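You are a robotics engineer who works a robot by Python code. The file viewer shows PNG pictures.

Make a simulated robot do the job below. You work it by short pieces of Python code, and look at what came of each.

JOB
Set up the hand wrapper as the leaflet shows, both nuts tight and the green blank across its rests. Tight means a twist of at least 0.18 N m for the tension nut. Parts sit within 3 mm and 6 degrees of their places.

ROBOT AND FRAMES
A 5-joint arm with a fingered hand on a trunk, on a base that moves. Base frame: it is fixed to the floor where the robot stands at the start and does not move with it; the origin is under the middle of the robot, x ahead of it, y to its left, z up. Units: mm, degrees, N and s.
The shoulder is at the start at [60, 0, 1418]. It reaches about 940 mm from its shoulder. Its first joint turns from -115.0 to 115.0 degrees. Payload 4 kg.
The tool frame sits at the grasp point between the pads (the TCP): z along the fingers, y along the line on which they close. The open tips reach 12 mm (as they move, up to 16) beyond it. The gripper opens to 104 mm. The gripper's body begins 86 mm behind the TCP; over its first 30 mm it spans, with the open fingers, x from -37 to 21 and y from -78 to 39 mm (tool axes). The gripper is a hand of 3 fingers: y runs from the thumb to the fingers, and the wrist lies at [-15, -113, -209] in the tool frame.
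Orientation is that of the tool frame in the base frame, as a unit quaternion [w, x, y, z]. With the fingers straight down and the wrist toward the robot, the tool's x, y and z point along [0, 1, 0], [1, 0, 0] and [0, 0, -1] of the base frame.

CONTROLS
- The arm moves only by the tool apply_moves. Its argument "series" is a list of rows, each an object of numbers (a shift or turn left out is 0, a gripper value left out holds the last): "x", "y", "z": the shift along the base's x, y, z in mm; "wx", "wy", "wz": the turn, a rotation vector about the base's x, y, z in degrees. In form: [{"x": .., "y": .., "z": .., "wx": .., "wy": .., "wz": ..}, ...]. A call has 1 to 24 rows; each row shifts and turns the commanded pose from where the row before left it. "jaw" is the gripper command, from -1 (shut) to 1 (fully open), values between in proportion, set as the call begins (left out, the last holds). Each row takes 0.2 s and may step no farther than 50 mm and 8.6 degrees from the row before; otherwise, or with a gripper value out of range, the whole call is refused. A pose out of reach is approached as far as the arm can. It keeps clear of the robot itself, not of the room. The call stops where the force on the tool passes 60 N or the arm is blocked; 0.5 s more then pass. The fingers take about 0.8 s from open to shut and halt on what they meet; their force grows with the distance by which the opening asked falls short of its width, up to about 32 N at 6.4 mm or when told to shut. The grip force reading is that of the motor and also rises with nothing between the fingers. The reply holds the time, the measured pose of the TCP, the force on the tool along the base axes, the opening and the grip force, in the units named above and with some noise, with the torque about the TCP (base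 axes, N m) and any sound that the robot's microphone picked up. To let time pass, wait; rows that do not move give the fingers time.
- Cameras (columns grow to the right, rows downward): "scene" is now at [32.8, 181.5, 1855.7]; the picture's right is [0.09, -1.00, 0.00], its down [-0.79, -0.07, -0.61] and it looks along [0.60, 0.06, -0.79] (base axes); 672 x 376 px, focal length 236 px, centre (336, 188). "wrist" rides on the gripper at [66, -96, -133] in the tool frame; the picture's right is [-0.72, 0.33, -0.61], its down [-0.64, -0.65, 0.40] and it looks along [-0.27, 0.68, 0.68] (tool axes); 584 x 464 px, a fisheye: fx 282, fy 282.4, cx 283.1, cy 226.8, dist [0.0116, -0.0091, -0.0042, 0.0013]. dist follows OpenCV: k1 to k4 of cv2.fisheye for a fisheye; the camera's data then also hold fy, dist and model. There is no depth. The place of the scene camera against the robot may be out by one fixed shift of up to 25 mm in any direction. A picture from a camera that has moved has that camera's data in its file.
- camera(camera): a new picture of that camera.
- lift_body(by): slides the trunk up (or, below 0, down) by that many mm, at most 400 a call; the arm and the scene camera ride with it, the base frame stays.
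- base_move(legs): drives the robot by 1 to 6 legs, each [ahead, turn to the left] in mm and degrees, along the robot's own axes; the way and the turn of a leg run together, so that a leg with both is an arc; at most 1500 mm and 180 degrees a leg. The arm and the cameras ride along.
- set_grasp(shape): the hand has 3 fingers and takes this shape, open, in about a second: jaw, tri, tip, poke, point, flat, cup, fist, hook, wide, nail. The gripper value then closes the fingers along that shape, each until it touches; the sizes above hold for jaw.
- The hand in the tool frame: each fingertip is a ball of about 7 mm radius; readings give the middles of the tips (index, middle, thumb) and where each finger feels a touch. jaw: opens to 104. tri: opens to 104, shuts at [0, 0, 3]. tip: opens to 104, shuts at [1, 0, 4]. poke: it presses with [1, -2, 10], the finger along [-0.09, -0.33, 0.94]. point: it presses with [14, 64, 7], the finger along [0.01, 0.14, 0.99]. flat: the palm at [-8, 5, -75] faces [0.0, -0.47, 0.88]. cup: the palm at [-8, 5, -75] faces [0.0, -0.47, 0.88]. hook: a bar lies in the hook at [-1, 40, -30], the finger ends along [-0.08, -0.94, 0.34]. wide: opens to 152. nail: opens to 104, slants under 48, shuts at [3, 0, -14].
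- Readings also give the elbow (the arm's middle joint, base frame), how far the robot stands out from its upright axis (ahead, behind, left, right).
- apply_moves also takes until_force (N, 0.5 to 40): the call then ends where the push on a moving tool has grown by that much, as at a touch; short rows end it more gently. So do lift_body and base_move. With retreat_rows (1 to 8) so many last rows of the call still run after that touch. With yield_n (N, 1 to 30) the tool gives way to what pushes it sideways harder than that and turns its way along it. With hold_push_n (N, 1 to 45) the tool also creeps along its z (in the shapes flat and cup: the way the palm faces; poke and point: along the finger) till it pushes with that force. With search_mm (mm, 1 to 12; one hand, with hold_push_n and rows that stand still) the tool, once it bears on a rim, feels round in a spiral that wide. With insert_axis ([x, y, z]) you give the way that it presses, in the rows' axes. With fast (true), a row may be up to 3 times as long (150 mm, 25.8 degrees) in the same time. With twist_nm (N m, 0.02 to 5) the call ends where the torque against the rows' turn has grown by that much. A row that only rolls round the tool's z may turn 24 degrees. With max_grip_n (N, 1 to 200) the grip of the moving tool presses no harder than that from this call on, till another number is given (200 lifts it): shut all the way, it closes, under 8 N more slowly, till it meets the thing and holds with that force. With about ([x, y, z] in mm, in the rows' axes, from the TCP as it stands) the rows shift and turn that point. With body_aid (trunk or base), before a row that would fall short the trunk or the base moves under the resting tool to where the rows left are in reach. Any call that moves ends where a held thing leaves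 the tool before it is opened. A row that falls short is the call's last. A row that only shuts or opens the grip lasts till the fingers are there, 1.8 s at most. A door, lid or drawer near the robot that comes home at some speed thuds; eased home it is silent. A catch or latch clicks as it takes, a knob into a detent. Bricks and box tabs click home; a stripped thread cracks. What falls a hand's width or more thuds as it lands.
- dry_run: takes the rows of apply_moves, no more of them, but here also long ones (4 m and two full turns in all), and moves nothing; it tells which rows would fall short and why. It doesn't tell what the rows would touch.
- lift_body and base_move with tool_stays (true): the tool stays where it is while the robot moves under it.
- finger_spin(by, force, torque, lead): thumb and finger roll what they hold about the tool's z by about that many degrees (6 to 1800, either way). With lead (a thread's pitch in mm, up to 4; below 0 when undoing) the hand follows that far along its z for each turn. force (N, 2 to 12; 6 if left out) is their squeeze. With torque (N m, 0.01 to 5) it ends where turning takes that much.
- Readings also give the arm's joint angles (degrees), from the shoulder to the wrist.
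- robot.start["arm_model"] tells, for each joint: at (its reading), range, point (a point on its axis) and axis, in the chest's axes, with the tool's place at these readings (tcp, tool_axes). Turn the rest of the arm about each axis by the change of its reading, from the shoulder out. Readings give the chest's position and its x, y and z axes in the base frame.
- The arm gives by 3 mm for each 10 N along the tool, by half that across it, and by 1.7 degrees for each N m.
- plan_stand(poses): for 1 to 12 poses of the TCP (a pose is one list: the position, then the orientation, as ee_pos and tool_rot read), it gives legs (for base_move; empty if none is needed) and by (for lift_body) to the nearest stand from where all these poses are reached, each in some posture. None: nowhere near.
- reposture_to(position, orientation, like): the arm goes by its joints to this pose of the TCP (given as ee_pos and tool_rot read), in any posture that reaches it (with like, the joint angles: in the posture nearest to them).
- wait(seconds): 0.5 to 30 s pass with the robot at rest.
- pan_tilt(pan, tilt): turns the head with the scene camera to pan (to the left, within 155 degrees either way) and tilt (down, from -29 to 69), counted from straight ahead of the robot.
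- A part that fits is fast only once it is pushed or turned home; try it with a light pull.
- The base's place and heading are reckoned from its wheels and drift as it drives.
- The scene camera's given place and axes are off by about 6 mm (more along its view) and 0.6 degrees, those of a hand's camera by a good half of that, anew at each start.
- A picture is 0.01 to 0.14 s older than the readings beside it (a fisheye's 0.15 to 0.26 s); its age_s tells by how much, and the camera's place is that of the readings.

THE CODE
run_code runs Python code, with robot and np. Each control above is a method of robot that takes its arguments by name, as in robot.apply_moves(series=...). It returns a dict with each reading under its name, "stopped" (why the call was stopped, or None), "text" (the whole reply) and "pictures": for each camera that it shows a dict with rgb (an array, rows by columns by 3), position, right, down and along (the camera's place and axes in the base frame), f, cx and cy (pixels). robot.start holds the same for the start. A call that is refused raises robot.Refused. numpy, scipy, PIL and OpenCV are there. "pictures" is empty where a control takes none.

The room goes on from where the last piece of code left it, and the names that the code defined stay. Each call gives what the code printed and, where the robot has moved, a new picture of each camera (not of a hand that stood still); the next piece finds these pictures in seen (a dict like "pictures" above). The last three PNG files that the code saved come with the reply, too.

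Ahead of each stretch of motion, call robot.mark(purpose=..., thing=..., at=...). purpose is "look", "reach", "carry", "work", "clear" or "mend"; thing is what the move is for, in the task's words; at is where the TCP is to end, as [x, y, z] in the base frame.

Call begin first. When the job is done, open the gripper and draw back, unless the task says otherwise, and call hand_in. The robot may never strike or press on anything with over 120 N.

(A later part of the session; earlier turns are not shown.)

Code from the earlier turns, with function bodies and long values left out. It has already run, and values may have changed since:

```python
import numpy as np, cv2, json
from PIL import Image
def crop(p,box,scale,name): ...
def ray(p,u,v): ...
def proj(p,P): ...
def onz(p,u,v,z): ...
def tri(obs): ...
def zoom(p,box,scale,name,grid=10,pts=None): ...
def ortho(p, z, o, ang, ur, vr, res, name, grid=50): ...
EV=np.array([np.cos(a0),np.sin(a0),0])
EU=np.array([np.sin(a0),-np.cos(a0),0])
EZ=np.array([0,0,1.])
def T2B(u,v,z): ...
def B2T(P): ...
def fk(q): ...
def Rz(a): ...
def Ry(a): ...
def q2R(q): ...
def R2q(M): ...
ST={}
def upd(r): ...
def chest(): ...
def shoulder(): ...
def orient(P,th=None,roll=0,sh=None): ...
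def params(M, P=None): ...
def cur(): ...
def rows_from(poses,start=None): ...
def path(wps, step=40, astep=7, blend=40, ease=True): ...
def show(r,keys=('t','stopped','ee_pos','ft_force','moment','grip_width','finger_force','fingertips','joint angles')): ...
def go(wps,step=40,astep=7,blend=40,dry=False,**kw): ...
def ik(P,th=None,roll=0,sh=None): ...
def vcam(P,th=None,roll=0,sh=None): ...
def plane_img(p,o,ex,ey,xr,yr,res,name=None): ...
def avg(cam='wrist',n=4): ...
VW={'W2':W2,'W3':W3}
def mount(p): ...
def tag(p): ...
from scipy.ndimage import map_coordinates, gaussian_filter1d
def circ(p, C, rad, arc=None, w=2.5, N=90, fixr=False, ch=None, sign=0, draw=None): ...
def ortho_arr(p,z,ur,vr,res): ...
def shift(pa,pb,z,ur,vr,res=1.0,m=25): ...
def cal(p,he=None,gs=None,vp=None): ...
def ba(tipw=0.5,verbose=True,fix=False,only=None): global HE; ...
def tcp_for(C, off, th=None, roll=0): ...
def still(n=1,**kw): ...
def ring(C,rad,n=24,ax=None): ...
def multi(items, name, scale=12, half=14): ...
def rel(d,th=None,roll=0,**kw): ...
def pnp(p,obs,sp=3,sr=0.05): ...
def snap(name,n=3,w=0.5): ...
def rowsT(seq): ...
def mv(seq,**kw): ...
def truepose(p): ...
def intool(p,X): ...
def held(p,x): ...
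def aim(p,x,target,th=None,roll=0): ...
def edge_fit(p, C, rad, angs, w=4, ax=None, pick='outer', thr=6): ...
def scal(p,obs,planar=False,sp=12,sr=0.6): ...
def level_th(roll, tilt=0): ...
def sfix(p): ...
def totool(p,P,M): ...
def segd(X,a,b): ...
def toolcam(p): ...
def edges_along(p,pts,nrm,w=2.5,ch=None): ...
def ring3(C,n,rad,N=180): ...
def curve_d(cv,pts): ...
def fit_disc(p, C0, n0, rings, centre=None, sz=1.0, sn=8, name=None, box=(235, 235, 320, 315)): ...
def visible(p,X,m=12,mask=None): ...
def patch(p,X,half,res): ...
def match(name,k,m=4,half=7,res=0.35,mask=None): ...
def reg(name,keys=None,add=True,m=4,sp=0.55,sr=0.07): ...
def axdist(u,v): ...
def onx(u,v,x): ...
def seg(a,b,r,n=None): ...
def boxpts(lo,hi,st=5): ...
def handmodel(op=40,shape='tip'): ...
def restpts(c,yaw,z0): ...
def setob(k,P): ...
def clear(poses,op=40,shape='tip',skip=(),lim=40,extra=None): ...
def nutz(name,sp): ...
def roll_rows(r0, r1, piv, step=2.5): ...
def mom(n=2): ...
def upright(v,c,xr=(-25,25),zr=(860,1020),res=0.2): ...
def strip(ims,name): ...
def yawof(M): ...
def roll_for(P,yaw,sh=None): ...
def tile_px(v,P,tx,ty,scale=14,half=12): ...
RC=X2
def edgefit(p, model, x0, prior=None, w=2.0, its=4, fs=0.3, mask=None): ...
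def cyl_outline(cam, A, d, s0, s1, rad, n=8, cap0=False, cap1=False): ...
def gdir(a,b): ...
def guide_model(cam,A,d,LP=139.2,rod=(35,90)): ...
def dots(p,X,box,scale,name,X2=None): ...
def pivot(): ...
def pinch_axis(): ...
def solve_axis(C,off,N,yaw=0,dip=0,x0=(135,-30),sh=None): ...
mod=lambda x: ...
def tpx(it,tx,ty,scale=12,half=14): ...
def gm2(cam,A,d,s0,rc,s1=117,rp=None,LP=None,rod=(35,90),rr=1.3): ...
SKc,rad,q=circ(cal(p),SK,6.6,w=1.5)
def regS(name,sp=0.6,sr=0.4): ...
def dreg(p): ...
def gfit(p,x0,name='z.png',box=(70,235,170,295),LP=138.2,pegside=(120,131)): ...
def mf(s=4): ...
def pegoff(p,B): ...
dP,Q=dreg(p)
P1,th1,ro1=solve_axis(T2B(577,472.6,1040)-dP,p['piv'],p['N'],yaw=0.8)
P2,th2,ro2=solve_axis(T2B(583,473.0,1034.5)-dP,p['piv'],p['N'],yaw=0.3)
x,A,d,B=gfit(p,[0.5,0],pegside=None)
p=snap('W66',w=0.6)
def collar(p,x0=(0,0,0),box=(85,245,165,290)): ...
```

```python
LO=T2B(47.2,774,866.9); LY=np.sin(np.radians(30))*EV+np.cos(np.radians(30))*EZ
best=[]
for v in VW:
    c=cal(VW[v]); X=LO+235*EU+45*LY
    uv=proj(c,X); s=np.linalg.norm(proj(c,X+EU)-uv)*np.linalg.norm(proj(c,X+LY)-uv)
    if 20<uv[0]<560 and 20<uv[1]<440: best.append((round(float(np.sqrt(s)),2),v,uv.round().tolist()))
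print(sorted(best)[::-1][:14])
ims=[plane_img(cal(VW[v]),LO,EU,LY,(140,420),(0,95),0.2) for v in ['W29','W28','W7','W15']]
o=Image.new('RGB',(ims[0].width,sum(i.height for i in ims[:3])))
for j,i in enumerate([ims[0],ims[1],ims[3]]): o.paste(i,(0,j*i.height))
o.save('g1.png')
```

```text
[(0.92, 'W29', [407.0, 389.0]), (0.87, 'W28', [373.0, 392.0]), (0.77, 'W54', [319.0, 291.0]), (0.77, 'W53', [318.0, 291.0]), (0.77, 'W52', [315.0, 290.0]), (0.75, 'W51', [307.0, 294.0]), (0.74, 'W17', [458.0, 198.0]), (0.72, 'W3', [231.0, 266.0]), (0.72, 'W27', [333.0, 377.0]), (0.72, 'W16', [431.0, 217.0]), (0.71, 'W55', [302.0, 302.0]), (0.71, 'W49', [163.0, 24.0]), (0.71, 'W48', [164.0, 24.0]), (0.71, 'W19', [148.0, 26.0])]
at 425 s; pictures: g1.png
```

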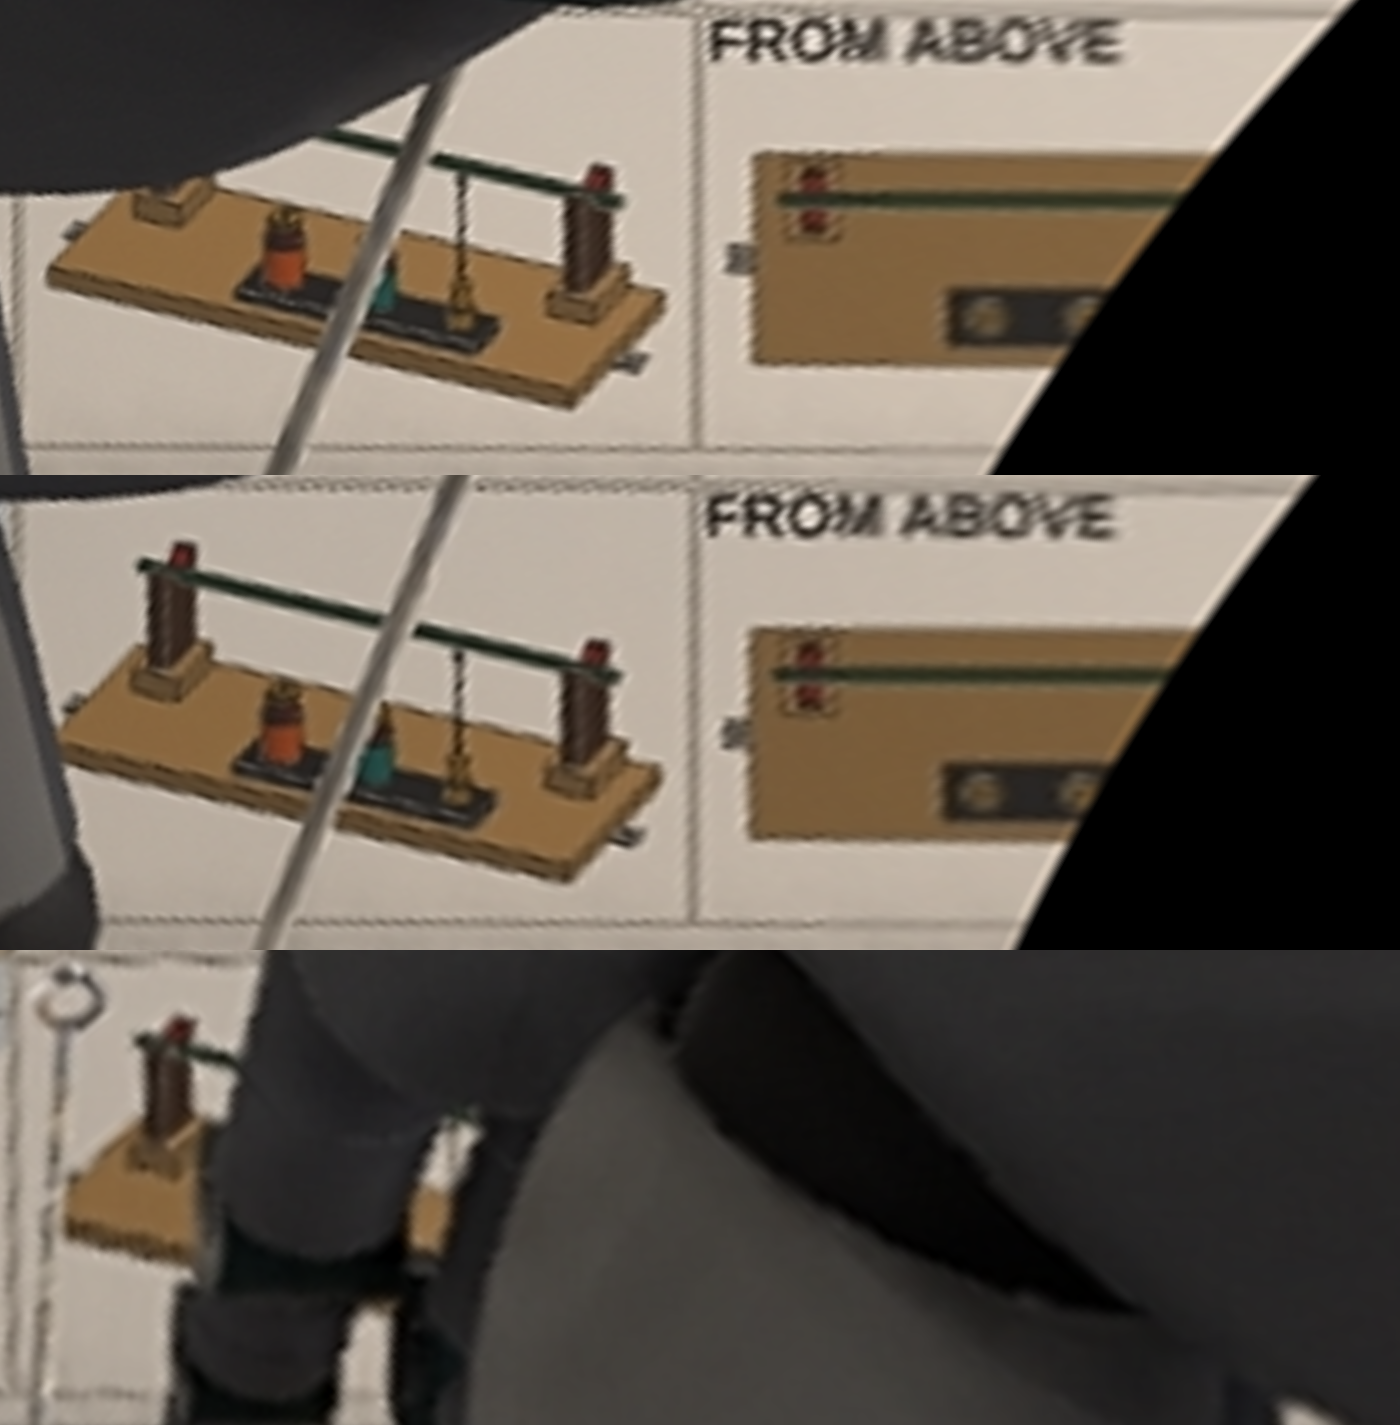

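```python
r=mv([(0,0,-1)]*9,until_force=14,jaw=-1,max_grip_n=28)
print(mf(0.6))
r=mv([(0,0,1.5),(0,0,1.5),(0,0,1.0)],max_grip_n=8)
print(mf(0.6))
p=snap('W67',w=0); regS('W67'); print(collar(p))
```

```text
{'t': 426.9, 'stopped': None, 'ee_pos': [722.1, -210.1, 1029.6], 'ft_force': [0.2, 1.0, 14.0], 'moment': [0.0, -0.12, -0.06], 'grip_width': 0.2, 'finger_force': 28.0, 'fingertips': [[1.6, 1.9, 3.8], [-10.2, -1.3, -58.9], [-2.8, -5.3, 1.2]], 'joint angles': [29.1, 66.1, 0.0, 134.0, 0.0, -79.7, -50.5]}
   ['touch: [[0.8, -0.8, 4.8], -, [-2.2, -1.9, 2.9]]', "joints allow a turn about the tool's z of: [0.0, 0.0]"]
(array([-0.76,  0.52, 13.75]), ['touch: [[0.0, -0.2, 3.1], -, [-1.4, -2.6, 2.1]]'])
{'t': 428.6, 'stopped': None, 'ee_pos': [720.9, -209.5, 1024.0], 'ft_force': [-2.3, 4.2, -4.6], 'moment': [0.1, 0.03, 0.01], 'grip_width': 0.2, 'finger_force': 8.3, 'fingertips': [[3.2, -2.1, 3.2], [-9.1, -3.6, -54.4], [-4.8, -3.3, 2.0]], 'joint angles': [29.1, 66.1, 0.0, 133.9, 0.0, -78.9, -50.4]}
   ["joints allow a turn about the tool's z of: [0.0, 0.0]"]
(array([-3.43,  1.2 , -5.17]), [])
reg W67 [ 0.18 -0.47  0.94] [ 0.   -0.42  0.19] {'rackFR': [-0.1, -0.2], 'sRoFL': [0.0, 0.3], 'sRoBL': [0.2, -0.2], 'sRoBR': [-0.1, 0.1], 'sRiBR': [-0.0, -0.0], 'sRiFL': [-0.0, 0.1]}
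(array([ 0.01, -1.75,  0.2 ]), (27, 27, 0.39))
at 429 s; pictures: scene, wrist, z.png
```

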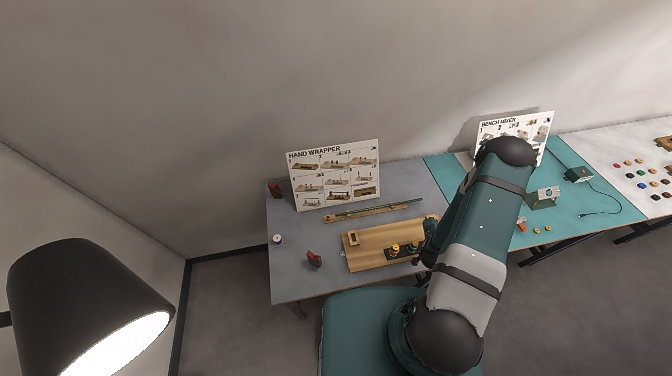

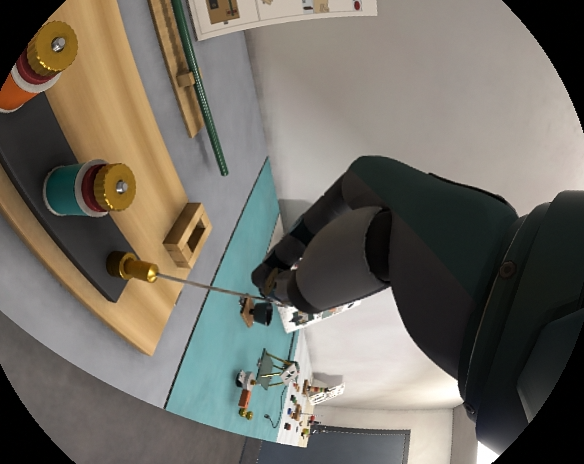

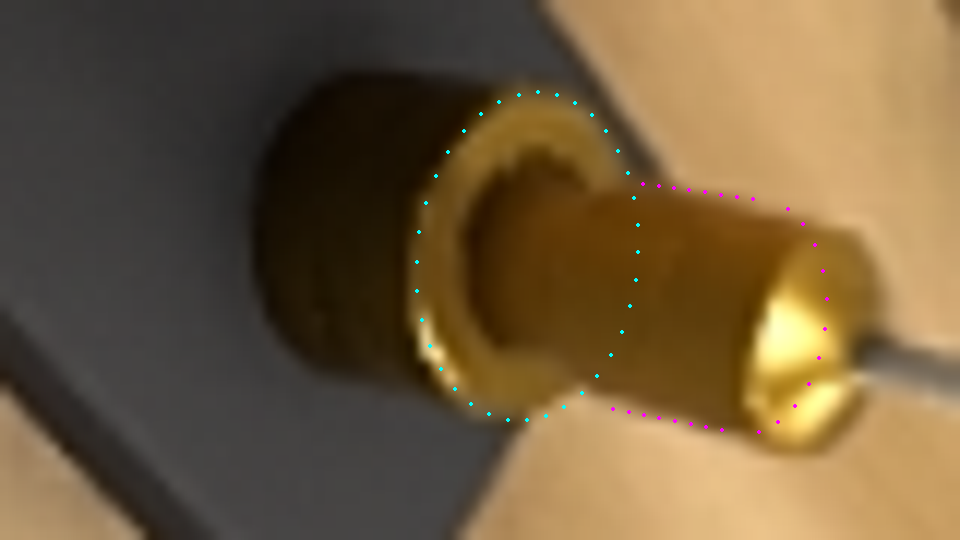

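```python
r=upd(robot.wait(seconds=1)); print(r['text'])
c=cal(p); cam=c['position']
def m(x):
    d=gdir(x[0],x[1]); A=SKc+T2B(x[2],x[3],0)-d*(121.2+x[4])
    parts=[cyl_outline(cam,A,d,99.8,115,7.4,8,cap0=True),cyl_outline(cam,A,d,25,90,1.2,12)]
    return np.vstack([a for a,b in parts]),np.vstack([b for a,b in parts])
best=None
for a in(-8,-4,0):
  for b in (0,3,6):
    for h in (0,3,6):
        xx=np.array([a,b,0,0,h],float)
        for w in(3,2): xx,q=edgefit(c,m,xx,prior=lambda x:x[2:4]/0.5,w=w)
        sc_=q[2]+0.05*(q[1]-q[0])
        if best is None or sc_<best[0]: best=(sc_,xx,q)
_,xx,q=best; d=gdir(*xx[:2]); A=SKc+T2B(xx[2],xx[3],0)-d*(121.2+xx[4]); print(xx.round(2),q,'eye',B2T(A).round(1),'in tool',intool(p,A).round(1))
dots(c,np.vstack([m(xx)[0],A]),(100,230,320,330),7,'z.png',ring(SKc,11,36))
Image.fromarray(np.clip((np.asarray(p['rgb'],float)/160)**0.6*255,0,255).astype(np.uint8)).crop((230,245,320,325)).resize((1170,1040),Image.BICUBIC).save('g2.png')
```

```text
t: 430.2
ee_pos: [720.9, -209.8, 1023.8]
tool_rot: [0.338, 0.481, 0.799, -0.124]
ft_force: [-0.6, 3.1, -5.3]
mean force: [-1.36, 2.86, -5.38]
moment: [0.06, 0.02, -0.04]
grip_width: 0.2
finger_force: 8.8
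shape: tip
fingertips: [[3.2, -1.9, 1.9], [-8.3, -2.8, -58.9], [-5.4, -1.8, 0.8]]
joint angles: [29.2, 66.2, 0.0, 133.9, 0.0, -78.9, -50.5]
elbow: [628.8, -180.2, 1520.5]
trunk travel left (down, up): [-932.0, 58.0]
robot x, y, heading: [247.5, -162.7, 21.6]
stands out: [449.0, 286.0, 326.0, 326.0]
chest position: [248.5, -158.2, 1418.0]
chest axes: [[0.9299, 0.3678, -0.0003], [-0.3678, 0.9299, -0.0002], [0.0002, 0.0003, 1.0]]
head pan, tilt: [0.1, 54.9]
[-10.52  -0.32   0.02  -0.21   1.11] (51, 51, 0.16) eye [ 605.9  473.5 1029.2] in tool [-21.3  -1.3  15. ]
at 430 s; pictures: scene, wrist, z.png, g2.png
```

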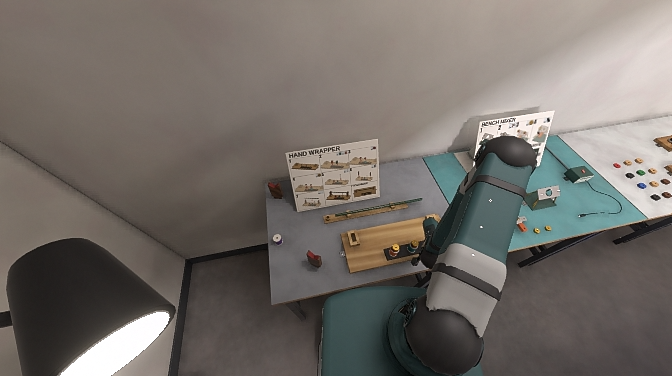

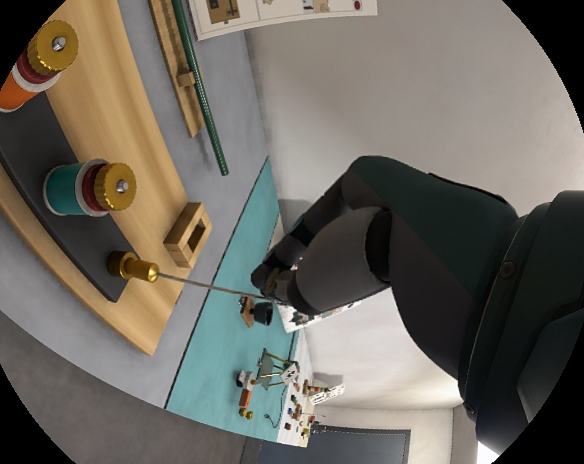

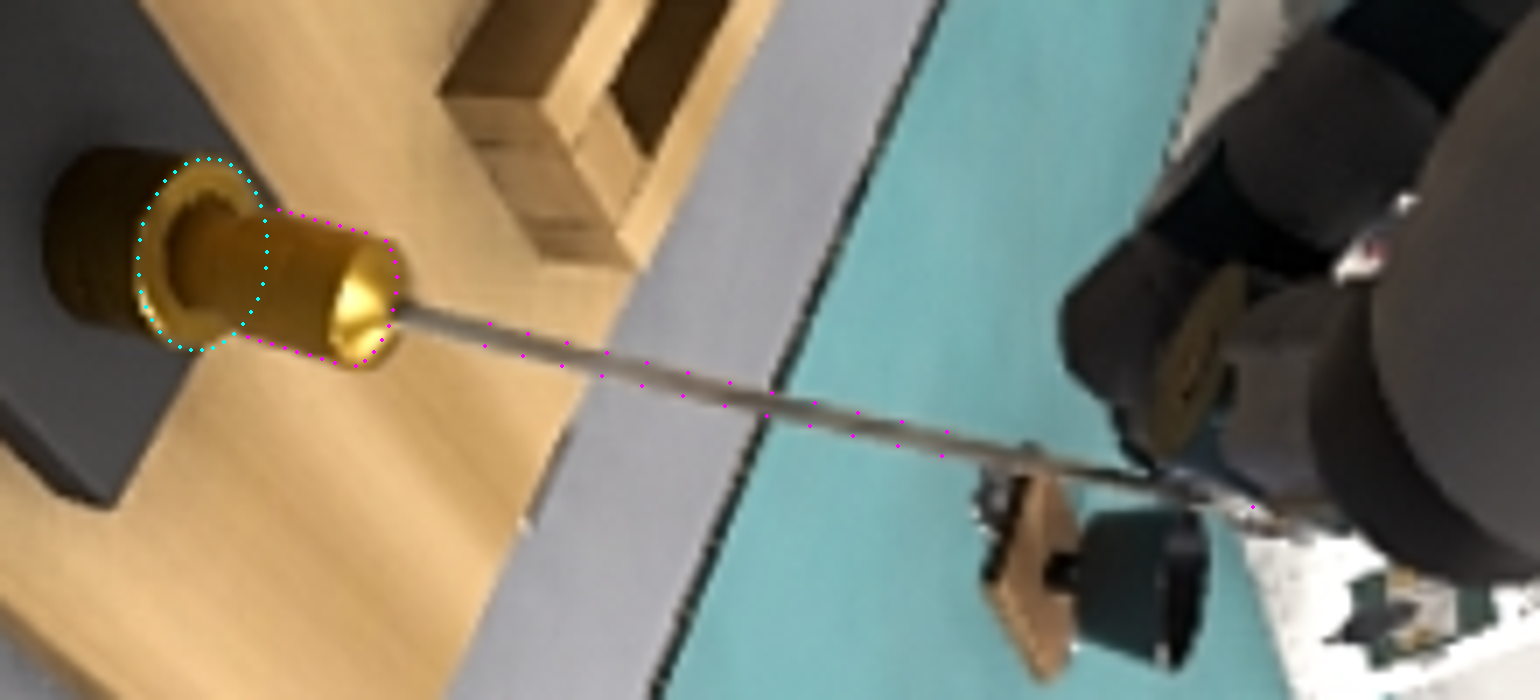

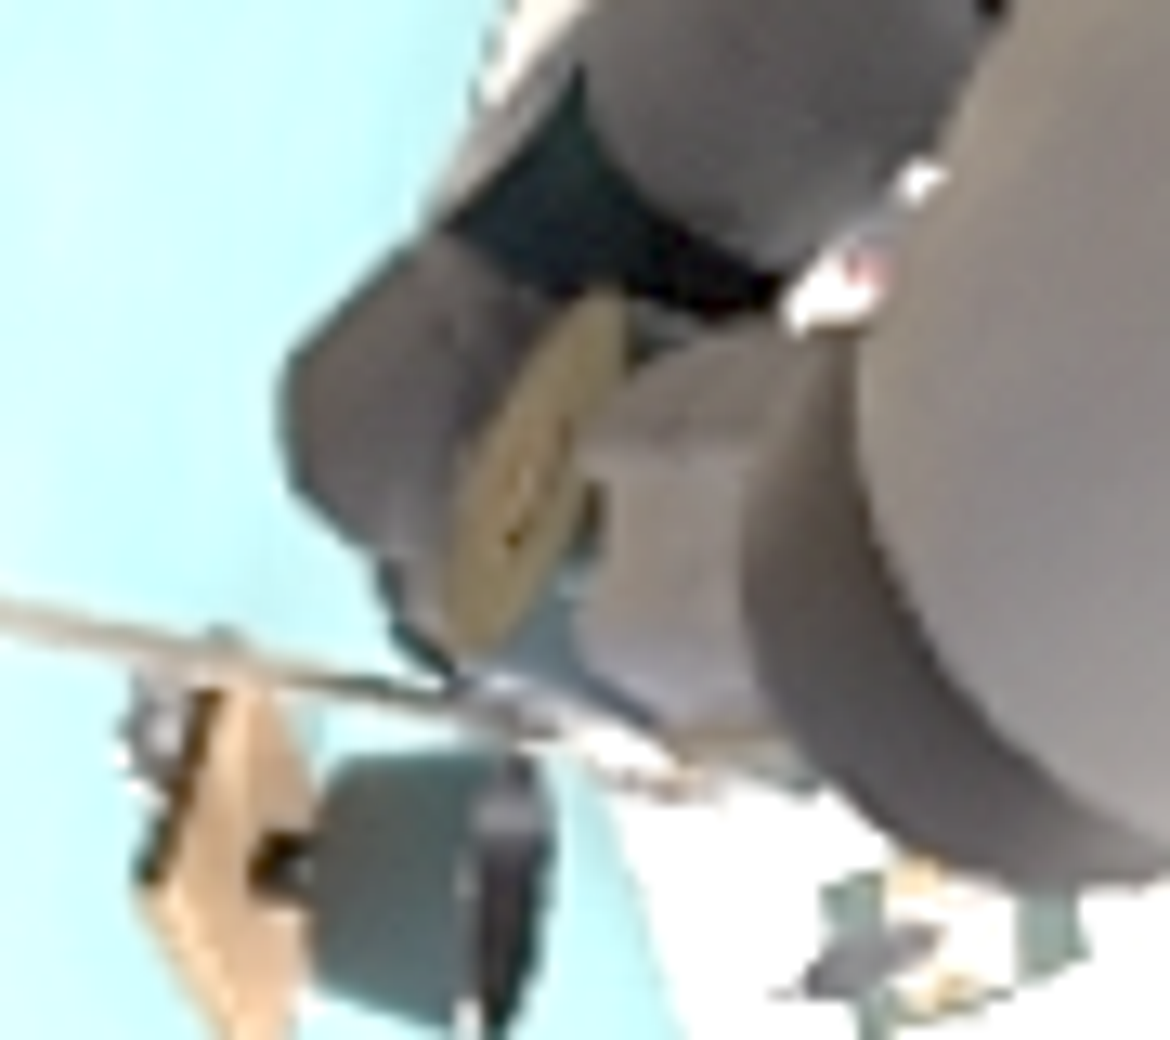

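```python
robot.mark(purpose='mend',thing='guide rod',at=(cur()[0]+T2B(-14,1,0)).round(1).tolist())
r=mv([(-2,0.3,-1),(-3,0.4,-0.7),(-3,0.3,0)])
print(mf(0.5))
f=B2T(ST['ft_force'])
if np.linalg.norm(f)<4.5: r=mv([(-4,0,0),(-4,0,0)],until_force=3)
p=snap('W68',w=1); regS('W68'); print(mf(1))
zoom(cal(p),(90,230,320,330),7,'z.png',pts=[SKc+[0,0,121.5]])
```

```text
{'t': 431.9, 'stopped': None, 'ee_pos': [717.3, -205.1, 1023.9], 'ft_force': [-0.2, -0.2, 0.3], 'moment': [-0.01, -0.03, -0.03], 'grip_width': 0.2, 'finger_force': 8.3, 'fingertips': [[3.2, -1.9, 1.9], [-8.3, -2.8, -58.9], [-6.8, -1.1, 0.9]], 'joint angles': [28.5, 66.7, 0.0, 134.4, 0.0, -80.2, -50.1]}
   ["joints allow a turn about the tool's z of: [0.0, 0.0]"]
(array([-0.17,  0.11, -0.3 ]), [])
{'t': 433.3, 'stopped': None, 'ee_pos': [712.6, -198.6, 1024.0], 'ft_force': [1.5, -0.1, 0.7], 'moment': [0.02, 0.0, 0.01], 'grip_width': 0.2, 'finger_force': 7.7, 'fingertips': [[3.2, -1.9, 1.9], [-8.3, -2.8, -58.9], [-6.8, -1.1, 0.9]], 'joint angles': [27.9, 67.0, 0.0, 135.0, 0.0, -81.2, -50.1]}
   ["joints allow a turn about the tool's z of: [0.0, 0.0]"]
reg W68 [ 0.34 -0.81  0.46] [-0.04 -0.3   0.07] {'rackFR': [-0.1, -0.1], 'sRoFL': [-0.0, 0.2], 'sRoBL': [0.2, -0.2], 'sRoBR': [-0.0, 0.2], 'sRiBR': [-0.1, 0.1], 'sRiFL': [-0.0, -0.0]}
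(array([-0.11, -0.14, -0.07]), [])
at 435 s; pictures: scene, wrist, z.png
```

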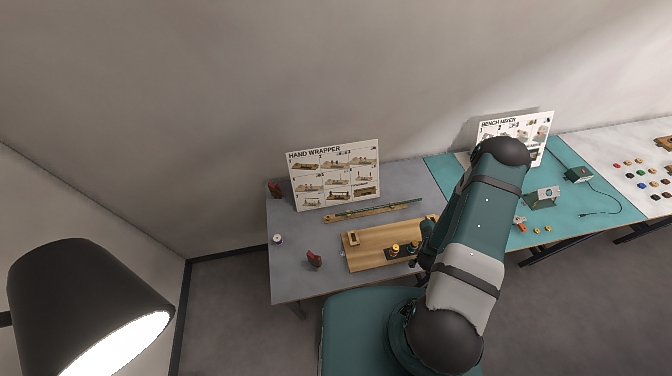

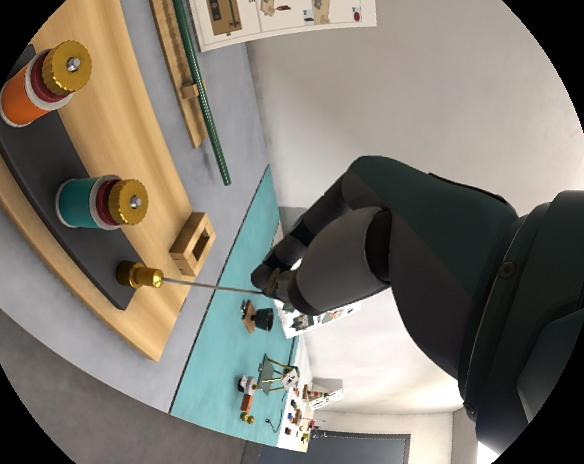

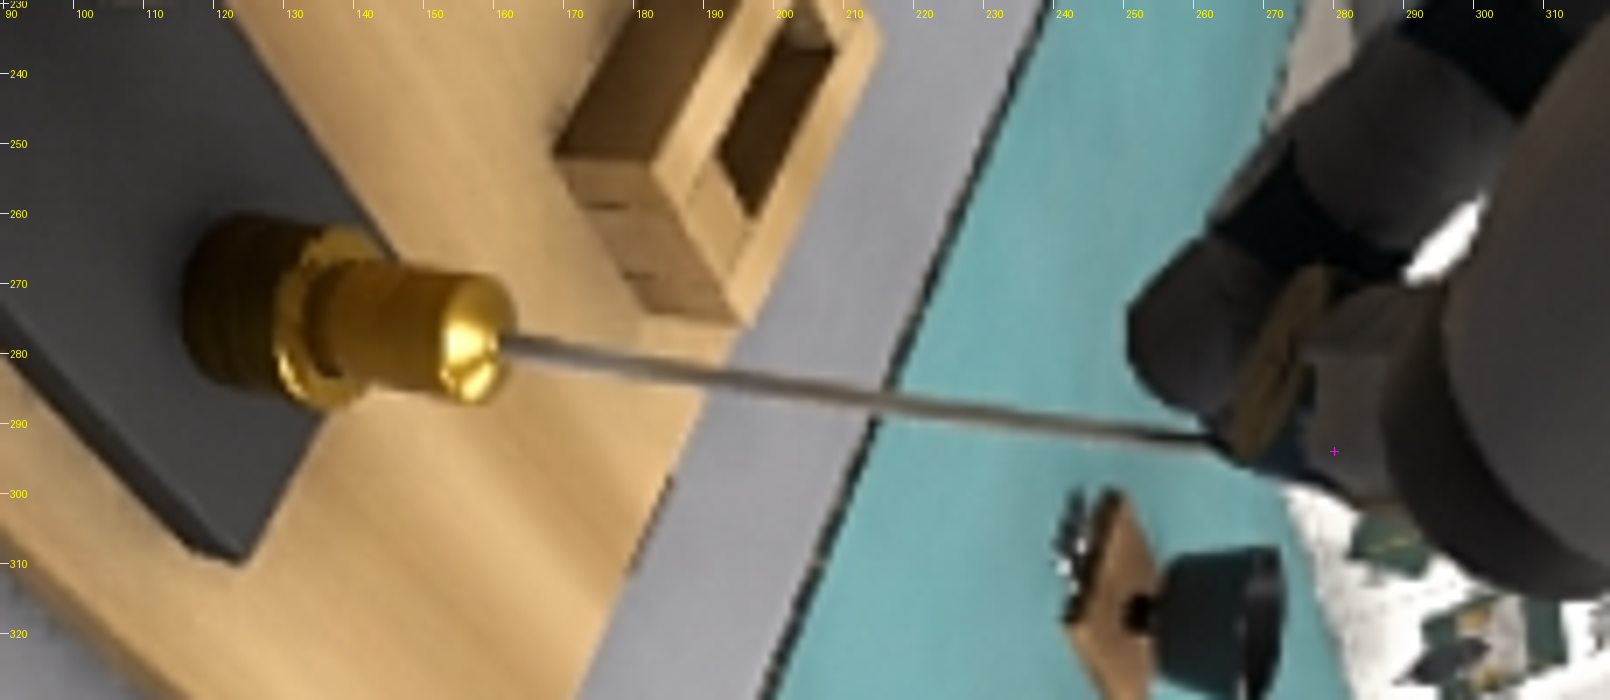

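```python
robot.mark(purpose='clear',thing='guide rod',at=(cur()[0]+T2B(-12,0,4)).round(1).tolist())
r=mv([(-5,0,1),(-5,0,2),(-2,0,1)],jaw=-0.2,max_grip_n=5)
p=snap('W69',w=1); regS('W69'); print(mf(1))
RT=SKc+[0,0,121.5]
zoom(cal(p),(100,240,330,340),7,'z.png',pts=[RT])
print(collar(p,box=(105,250,185,300)))
zoom(cal(p),(100,240,330,340),7,'g1.png',pts=[RT])
```

```text
{'t': 435.9, 'stopped': None, 'ee_pos': [712.4, -198.6, 1023.9], 'ft_force': [-0.7, 1.2, -0.1], 'moment': [-0.02, -0.02, 0.01], 'grip_width': 13.7, 'finger_force': 0.1, 'fingertips': [[1.2, 15.8, 4.3], [-9.1, -3.4, -52.1], [-1.6, -19.0, 2.8]], 'joint angles': [27.9, 67.0, 0.0, 135.0, 0.0, -81.1, -50.1]}
   ["out of reach, approached as far as the arm can: row 1 (row 1: the arm can't take that pose from this posture; short by 8.0 mm and 1.0 degrees)", "joints allow a turn about the tool's z of: [0.0, 0.0]"]
reg W69 [ 0.32 -0.85  0.47] [-0.06 -0.3   0.08] {'rackFR': [-0.2, -0.1], 'sRoFL': [0.0, 0.2], 'sRoBL': [0.2, -0.2], 'sRoBR': [-0.0, 0.2], 'sRiBR': [0.0, 0.1], 'sRiFL': [-0.0, -0.0]}
(array([ 0.18, -0.17, -0.1 ]), [])
(array([-0.02,  0.65, -2.23]), (27, 27, 0.24))
at 438 s; pictures: scene, wrist, z.png, g1.png
```

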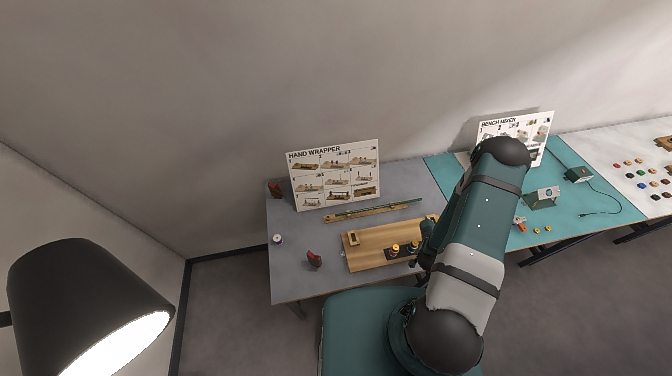

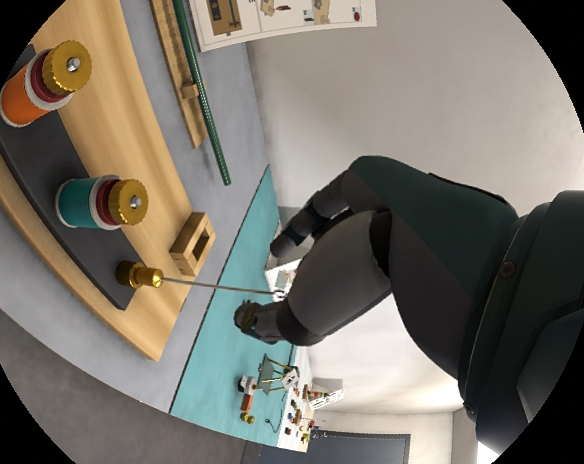

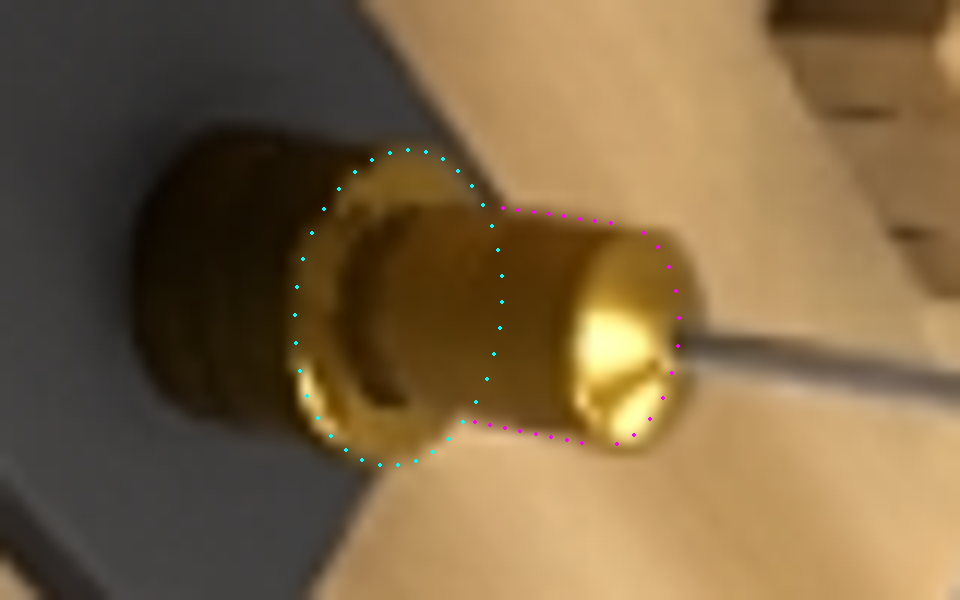

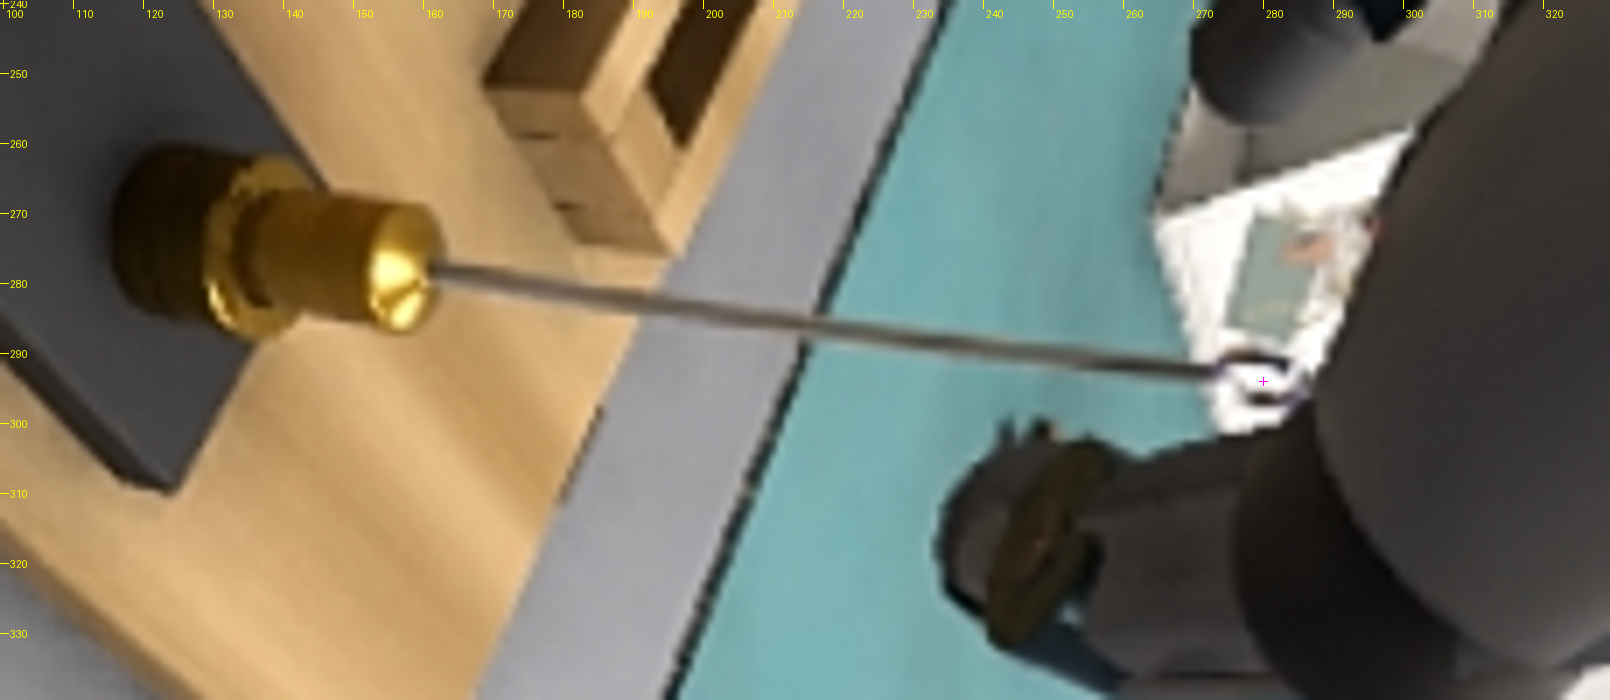

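```python
def ringpts(C,yaw,rad,n=48):
    ex=np.cos(np.radians(yaw))*EU-np.sin(np.radians(yaw))*EV; a=np.linspace(0,2*np.pi,n,endpoint=False)
    return C+rad*(np.cos(a)[:,None]*ex+np.sin(a)[:,None]*EZ)
from scipy.optimize import minimize
def ringfit(v,C,yaw0=0,rad=None):
    c=cal(VW[v]); g=np.asarray(c['rgb'],float).mean(-1)
    def f(x):
        uv=proj(c,ringpts(C+x[0]*c['right']+x[1]*c['down'],x[2],rad or x[3])); return map_coordinates(g,[uv[:,1],uv[:,0]],order=3).mean()
    best=min((minimize(f,[a,b,yaw0+y,4.0],method='Nelder-Mead',options=dict(initial_simplex=np.array([a,b,yaw0+y,4.0])+np.vstack([np.zeros(4),np.diag([.3,.3,3,.2])]))) for a in(-.5,0.3) for b in(-.5,.3) for y in(-5,5)),key=lambda s:s.fun)
    x=best.x; return x.round(2),dots(c,ringpts(C+x[0]*c['right']+x[1]*c['down'],x[2],rad or x[3],24),tuple(int(t) for t in np.r_[proj(c,C)-12,proj(c,C)+12]),20,None)
ims=[]
for v,C in [('W17',RC),('W51',RC),('W52',RC),('W53',RC),('W69',RT)]:
    x,im=ringfit(v,C); print(v,x); ims.append(im)
print(ringfit('W69',RT,rad=4.0)[0])
strip([ims[0],ims[2],ims[4]],'g1.png')
c=cal(VW['W69']); q=B2T(RT-c['position']); print(q, np.degrees(np.arctan2(q[1],q[0])))
print(collar(VW['W69'],x0=(0,0,1.5),box=(105,250,185,300)))
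```

```text
W17 [ 0.42  0.59 -5.86  3.97]
W51 [0.03 0.69 1.37 3.71]
W52 [0.16 0.36 4.99 3.65]
W53 [0.04 0.26 3.85 3.71]
W69 [ 11.89   1.32 -23.46  17.82]
[-0.13 -0.27 -2.07  3.63]
[156.14445936  94.32237524 -43.08788388] 31.13496626839871
(array([-0.02,  0.6 ,  0.2 ]), (27, 27, 0.13))
at 438 s; pictures: g1.png, z.png
```

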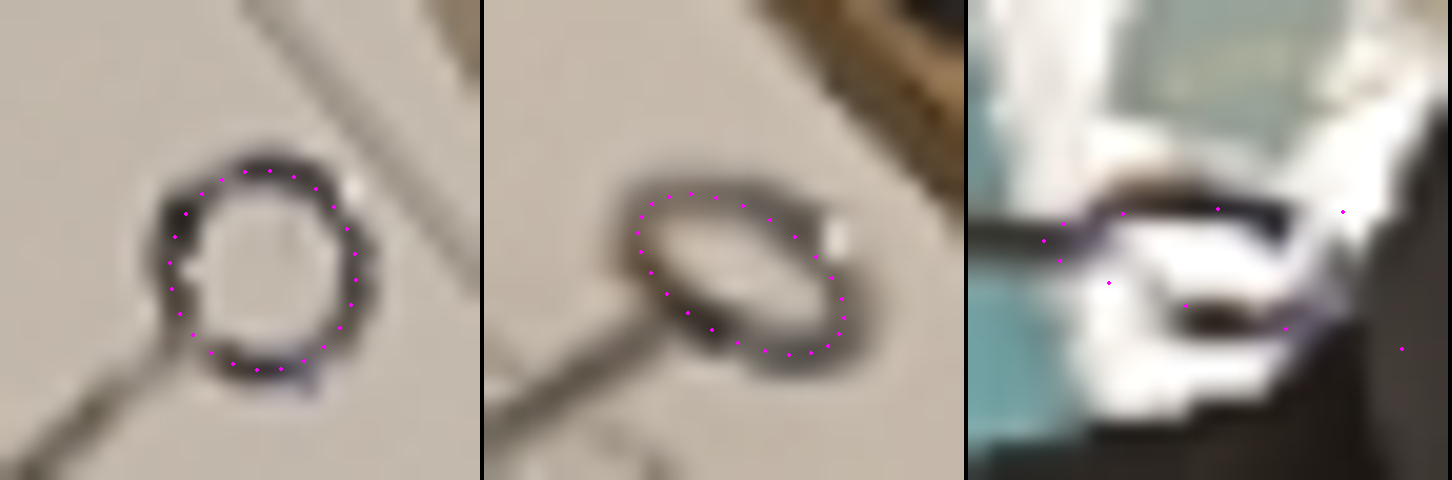

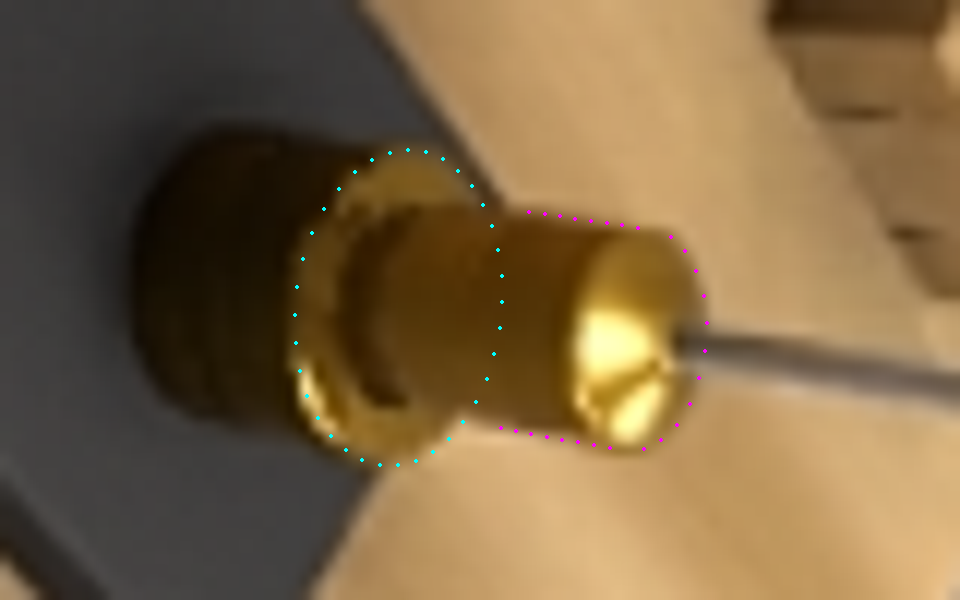

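```python
setob('guide',seg([583.5,473.1,930],[583.5,473.1,1035],5)); setob('guidefoot',seg([583.5,473.1,895],[583.5,473.1,930],11))
for nm,cc in (('near',(91.7,507)),('far',(-34,881))):
    o=[]
    for v in VW:
        c=cal(VW[v]); a=proj(c,T2B(*cc,865)); b=proj(c,T2B(*cc,975)); d=T2B(*cc,900)-c['position']
        ok=lambda a:0<a[0]<584 and 0<a[1]<464 and np.hypot(a[0]-283,a[1]-227)<310
        if ok(a) or ok(b): q=B2T(d); o.append('%s d%d az%d el%d %s%s'%(v,np.linalg.norm(d),np.degrees(np.arctan2(q[1],q[0])),np.degrees(np.arctan2(-q[2],np.hypot(*q[:2]))),a.round().astype(int),b.round().astype(int)))
    print(nm,' | '.join(o))
strip([upright(v,(91.7,507),xr=(-42,42),zr=(845,1000),res=0.2) for v in ['W42','W43','W44','W0']],'g1.png')
strip([upright(v,(-34,881),xr=(-42,42),zr=(845,1000),res=0.2) for v in ['W29','W28','W51','W7']],'g2.png')
```

```text
near W15 d250 az156 el74 [ 79 309][ 60 266] | W16 d146 az130 el80 [126 340][124 279] | W17 d101 az126 el74 [129 323][155 124] | W27 d212 az-93 el80 [  5 326][-26 333] | W42 d251 az59 el34 [343 429][464 428] | W43 d238 az60 el28 [369 431][503 422] | W44 d237 az60 el28 [372 430][506 421]
far W3 d489 az126 el36 [ 99 116][121  60] | W4 d315 az85 el38 [300 263][375 225] | W5 d301 az89 el30 [326 230][409 183] | W6 d270 az95 el34 [287 207][370 148] | W7 d258 az96 el30 [298 198][389 133] | W15 d504 az115 el28 [194  87][220  35] | W16 d441 az109 el19 [255  69][291   9] | W17 d431 az109 el13 [270  46][309 -15] | W27 d417 az110 el30 [270 152][329 118] | W28 d341 az114 el23 [277 113][352  66] | W29 d322 az116 el17 [294  89][376  38] | W42 d571 az92 el14 [443 270][493 249] | W43 d567 az92 el11 [456 266][507 244] | W44 d567 az92 el11 [457 265][508 243] | W51 d420 az123 el39 [139 132][157  70] | W52 d410 az123 el38 [141 123][161  59]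 | W53 d408 az122 el38 [143 124][163  59] | W54 d408 az122 el38 [143 124][163  59] | W55 d429 az122 el42 [139 143][155  84]
at 438 s; pictures: g1.png, g2.png
```

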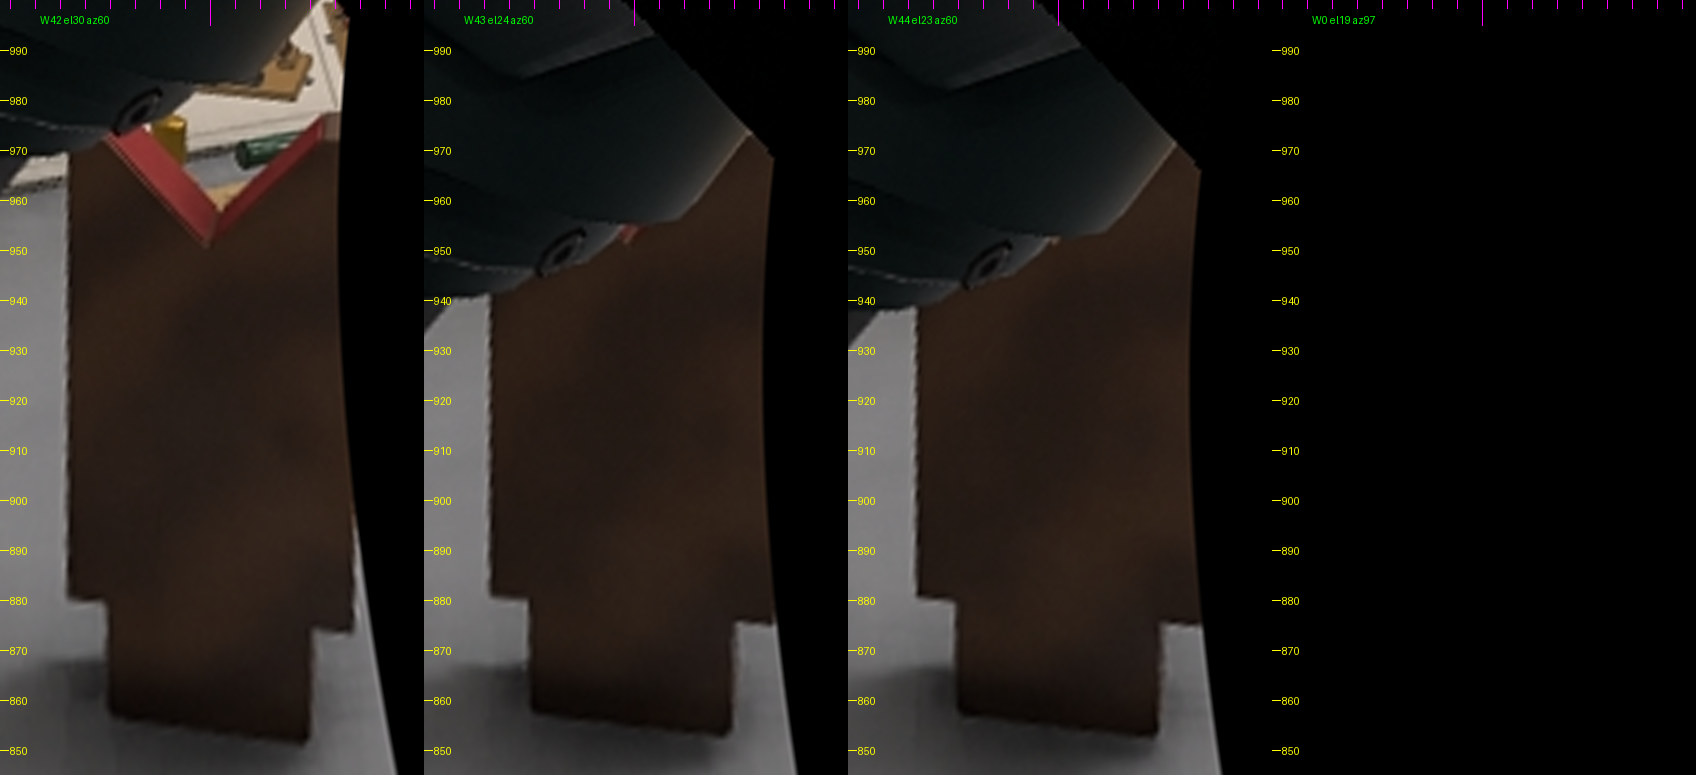

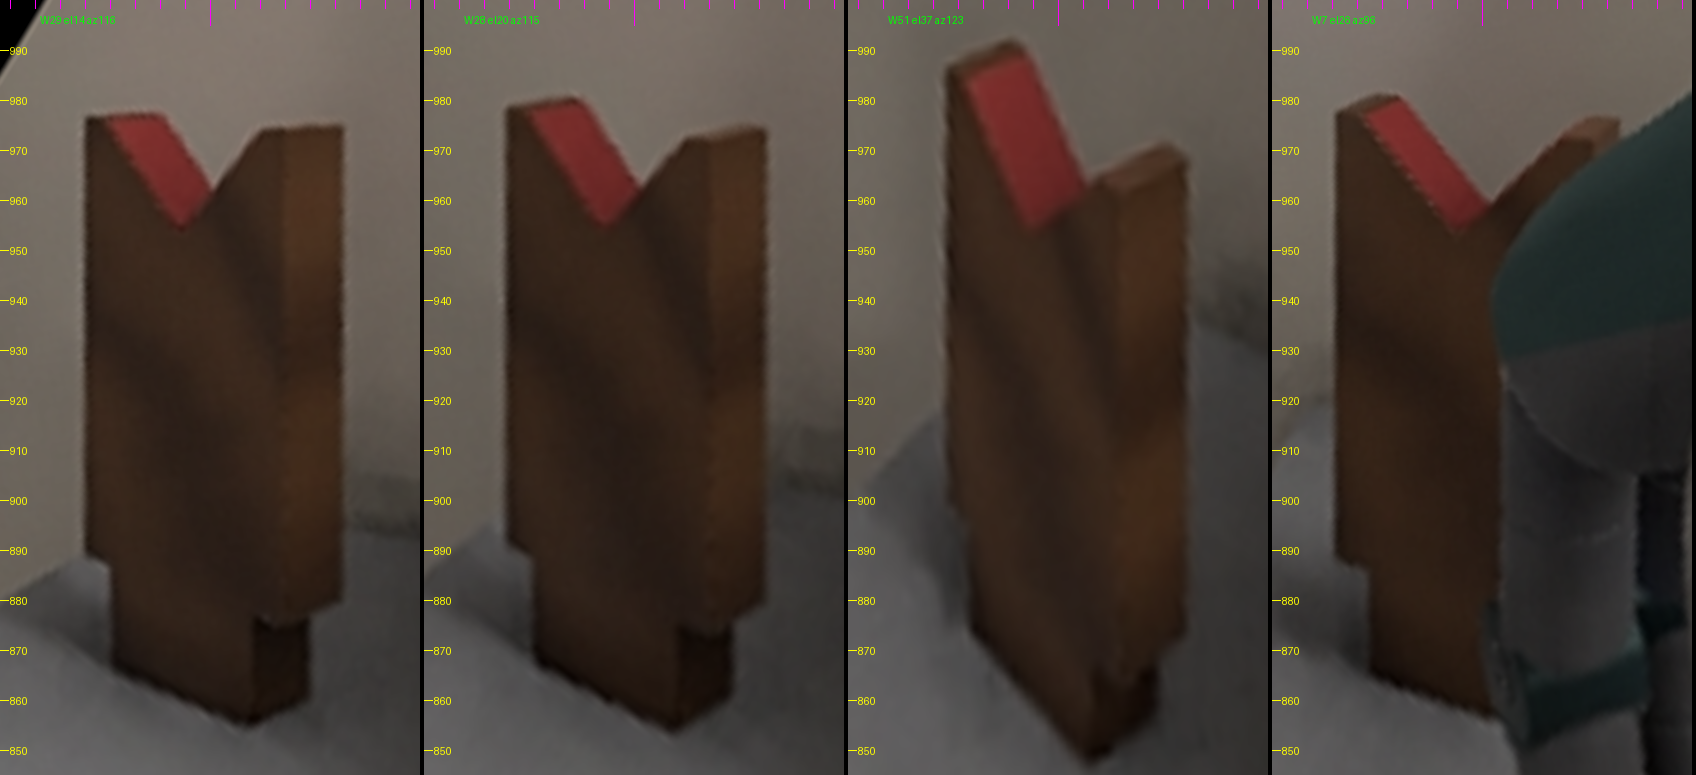

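```python
from matplotlib.path import Path as _P
```

```text
Traceback (most recent call last):
  File "code141", line 1, in <module>
    from matplotlib.path import Path as _P
ModuleNotFoundError: No module named 'matplotlib'
at 438 s; pictures: none, as the robot has not moved
```

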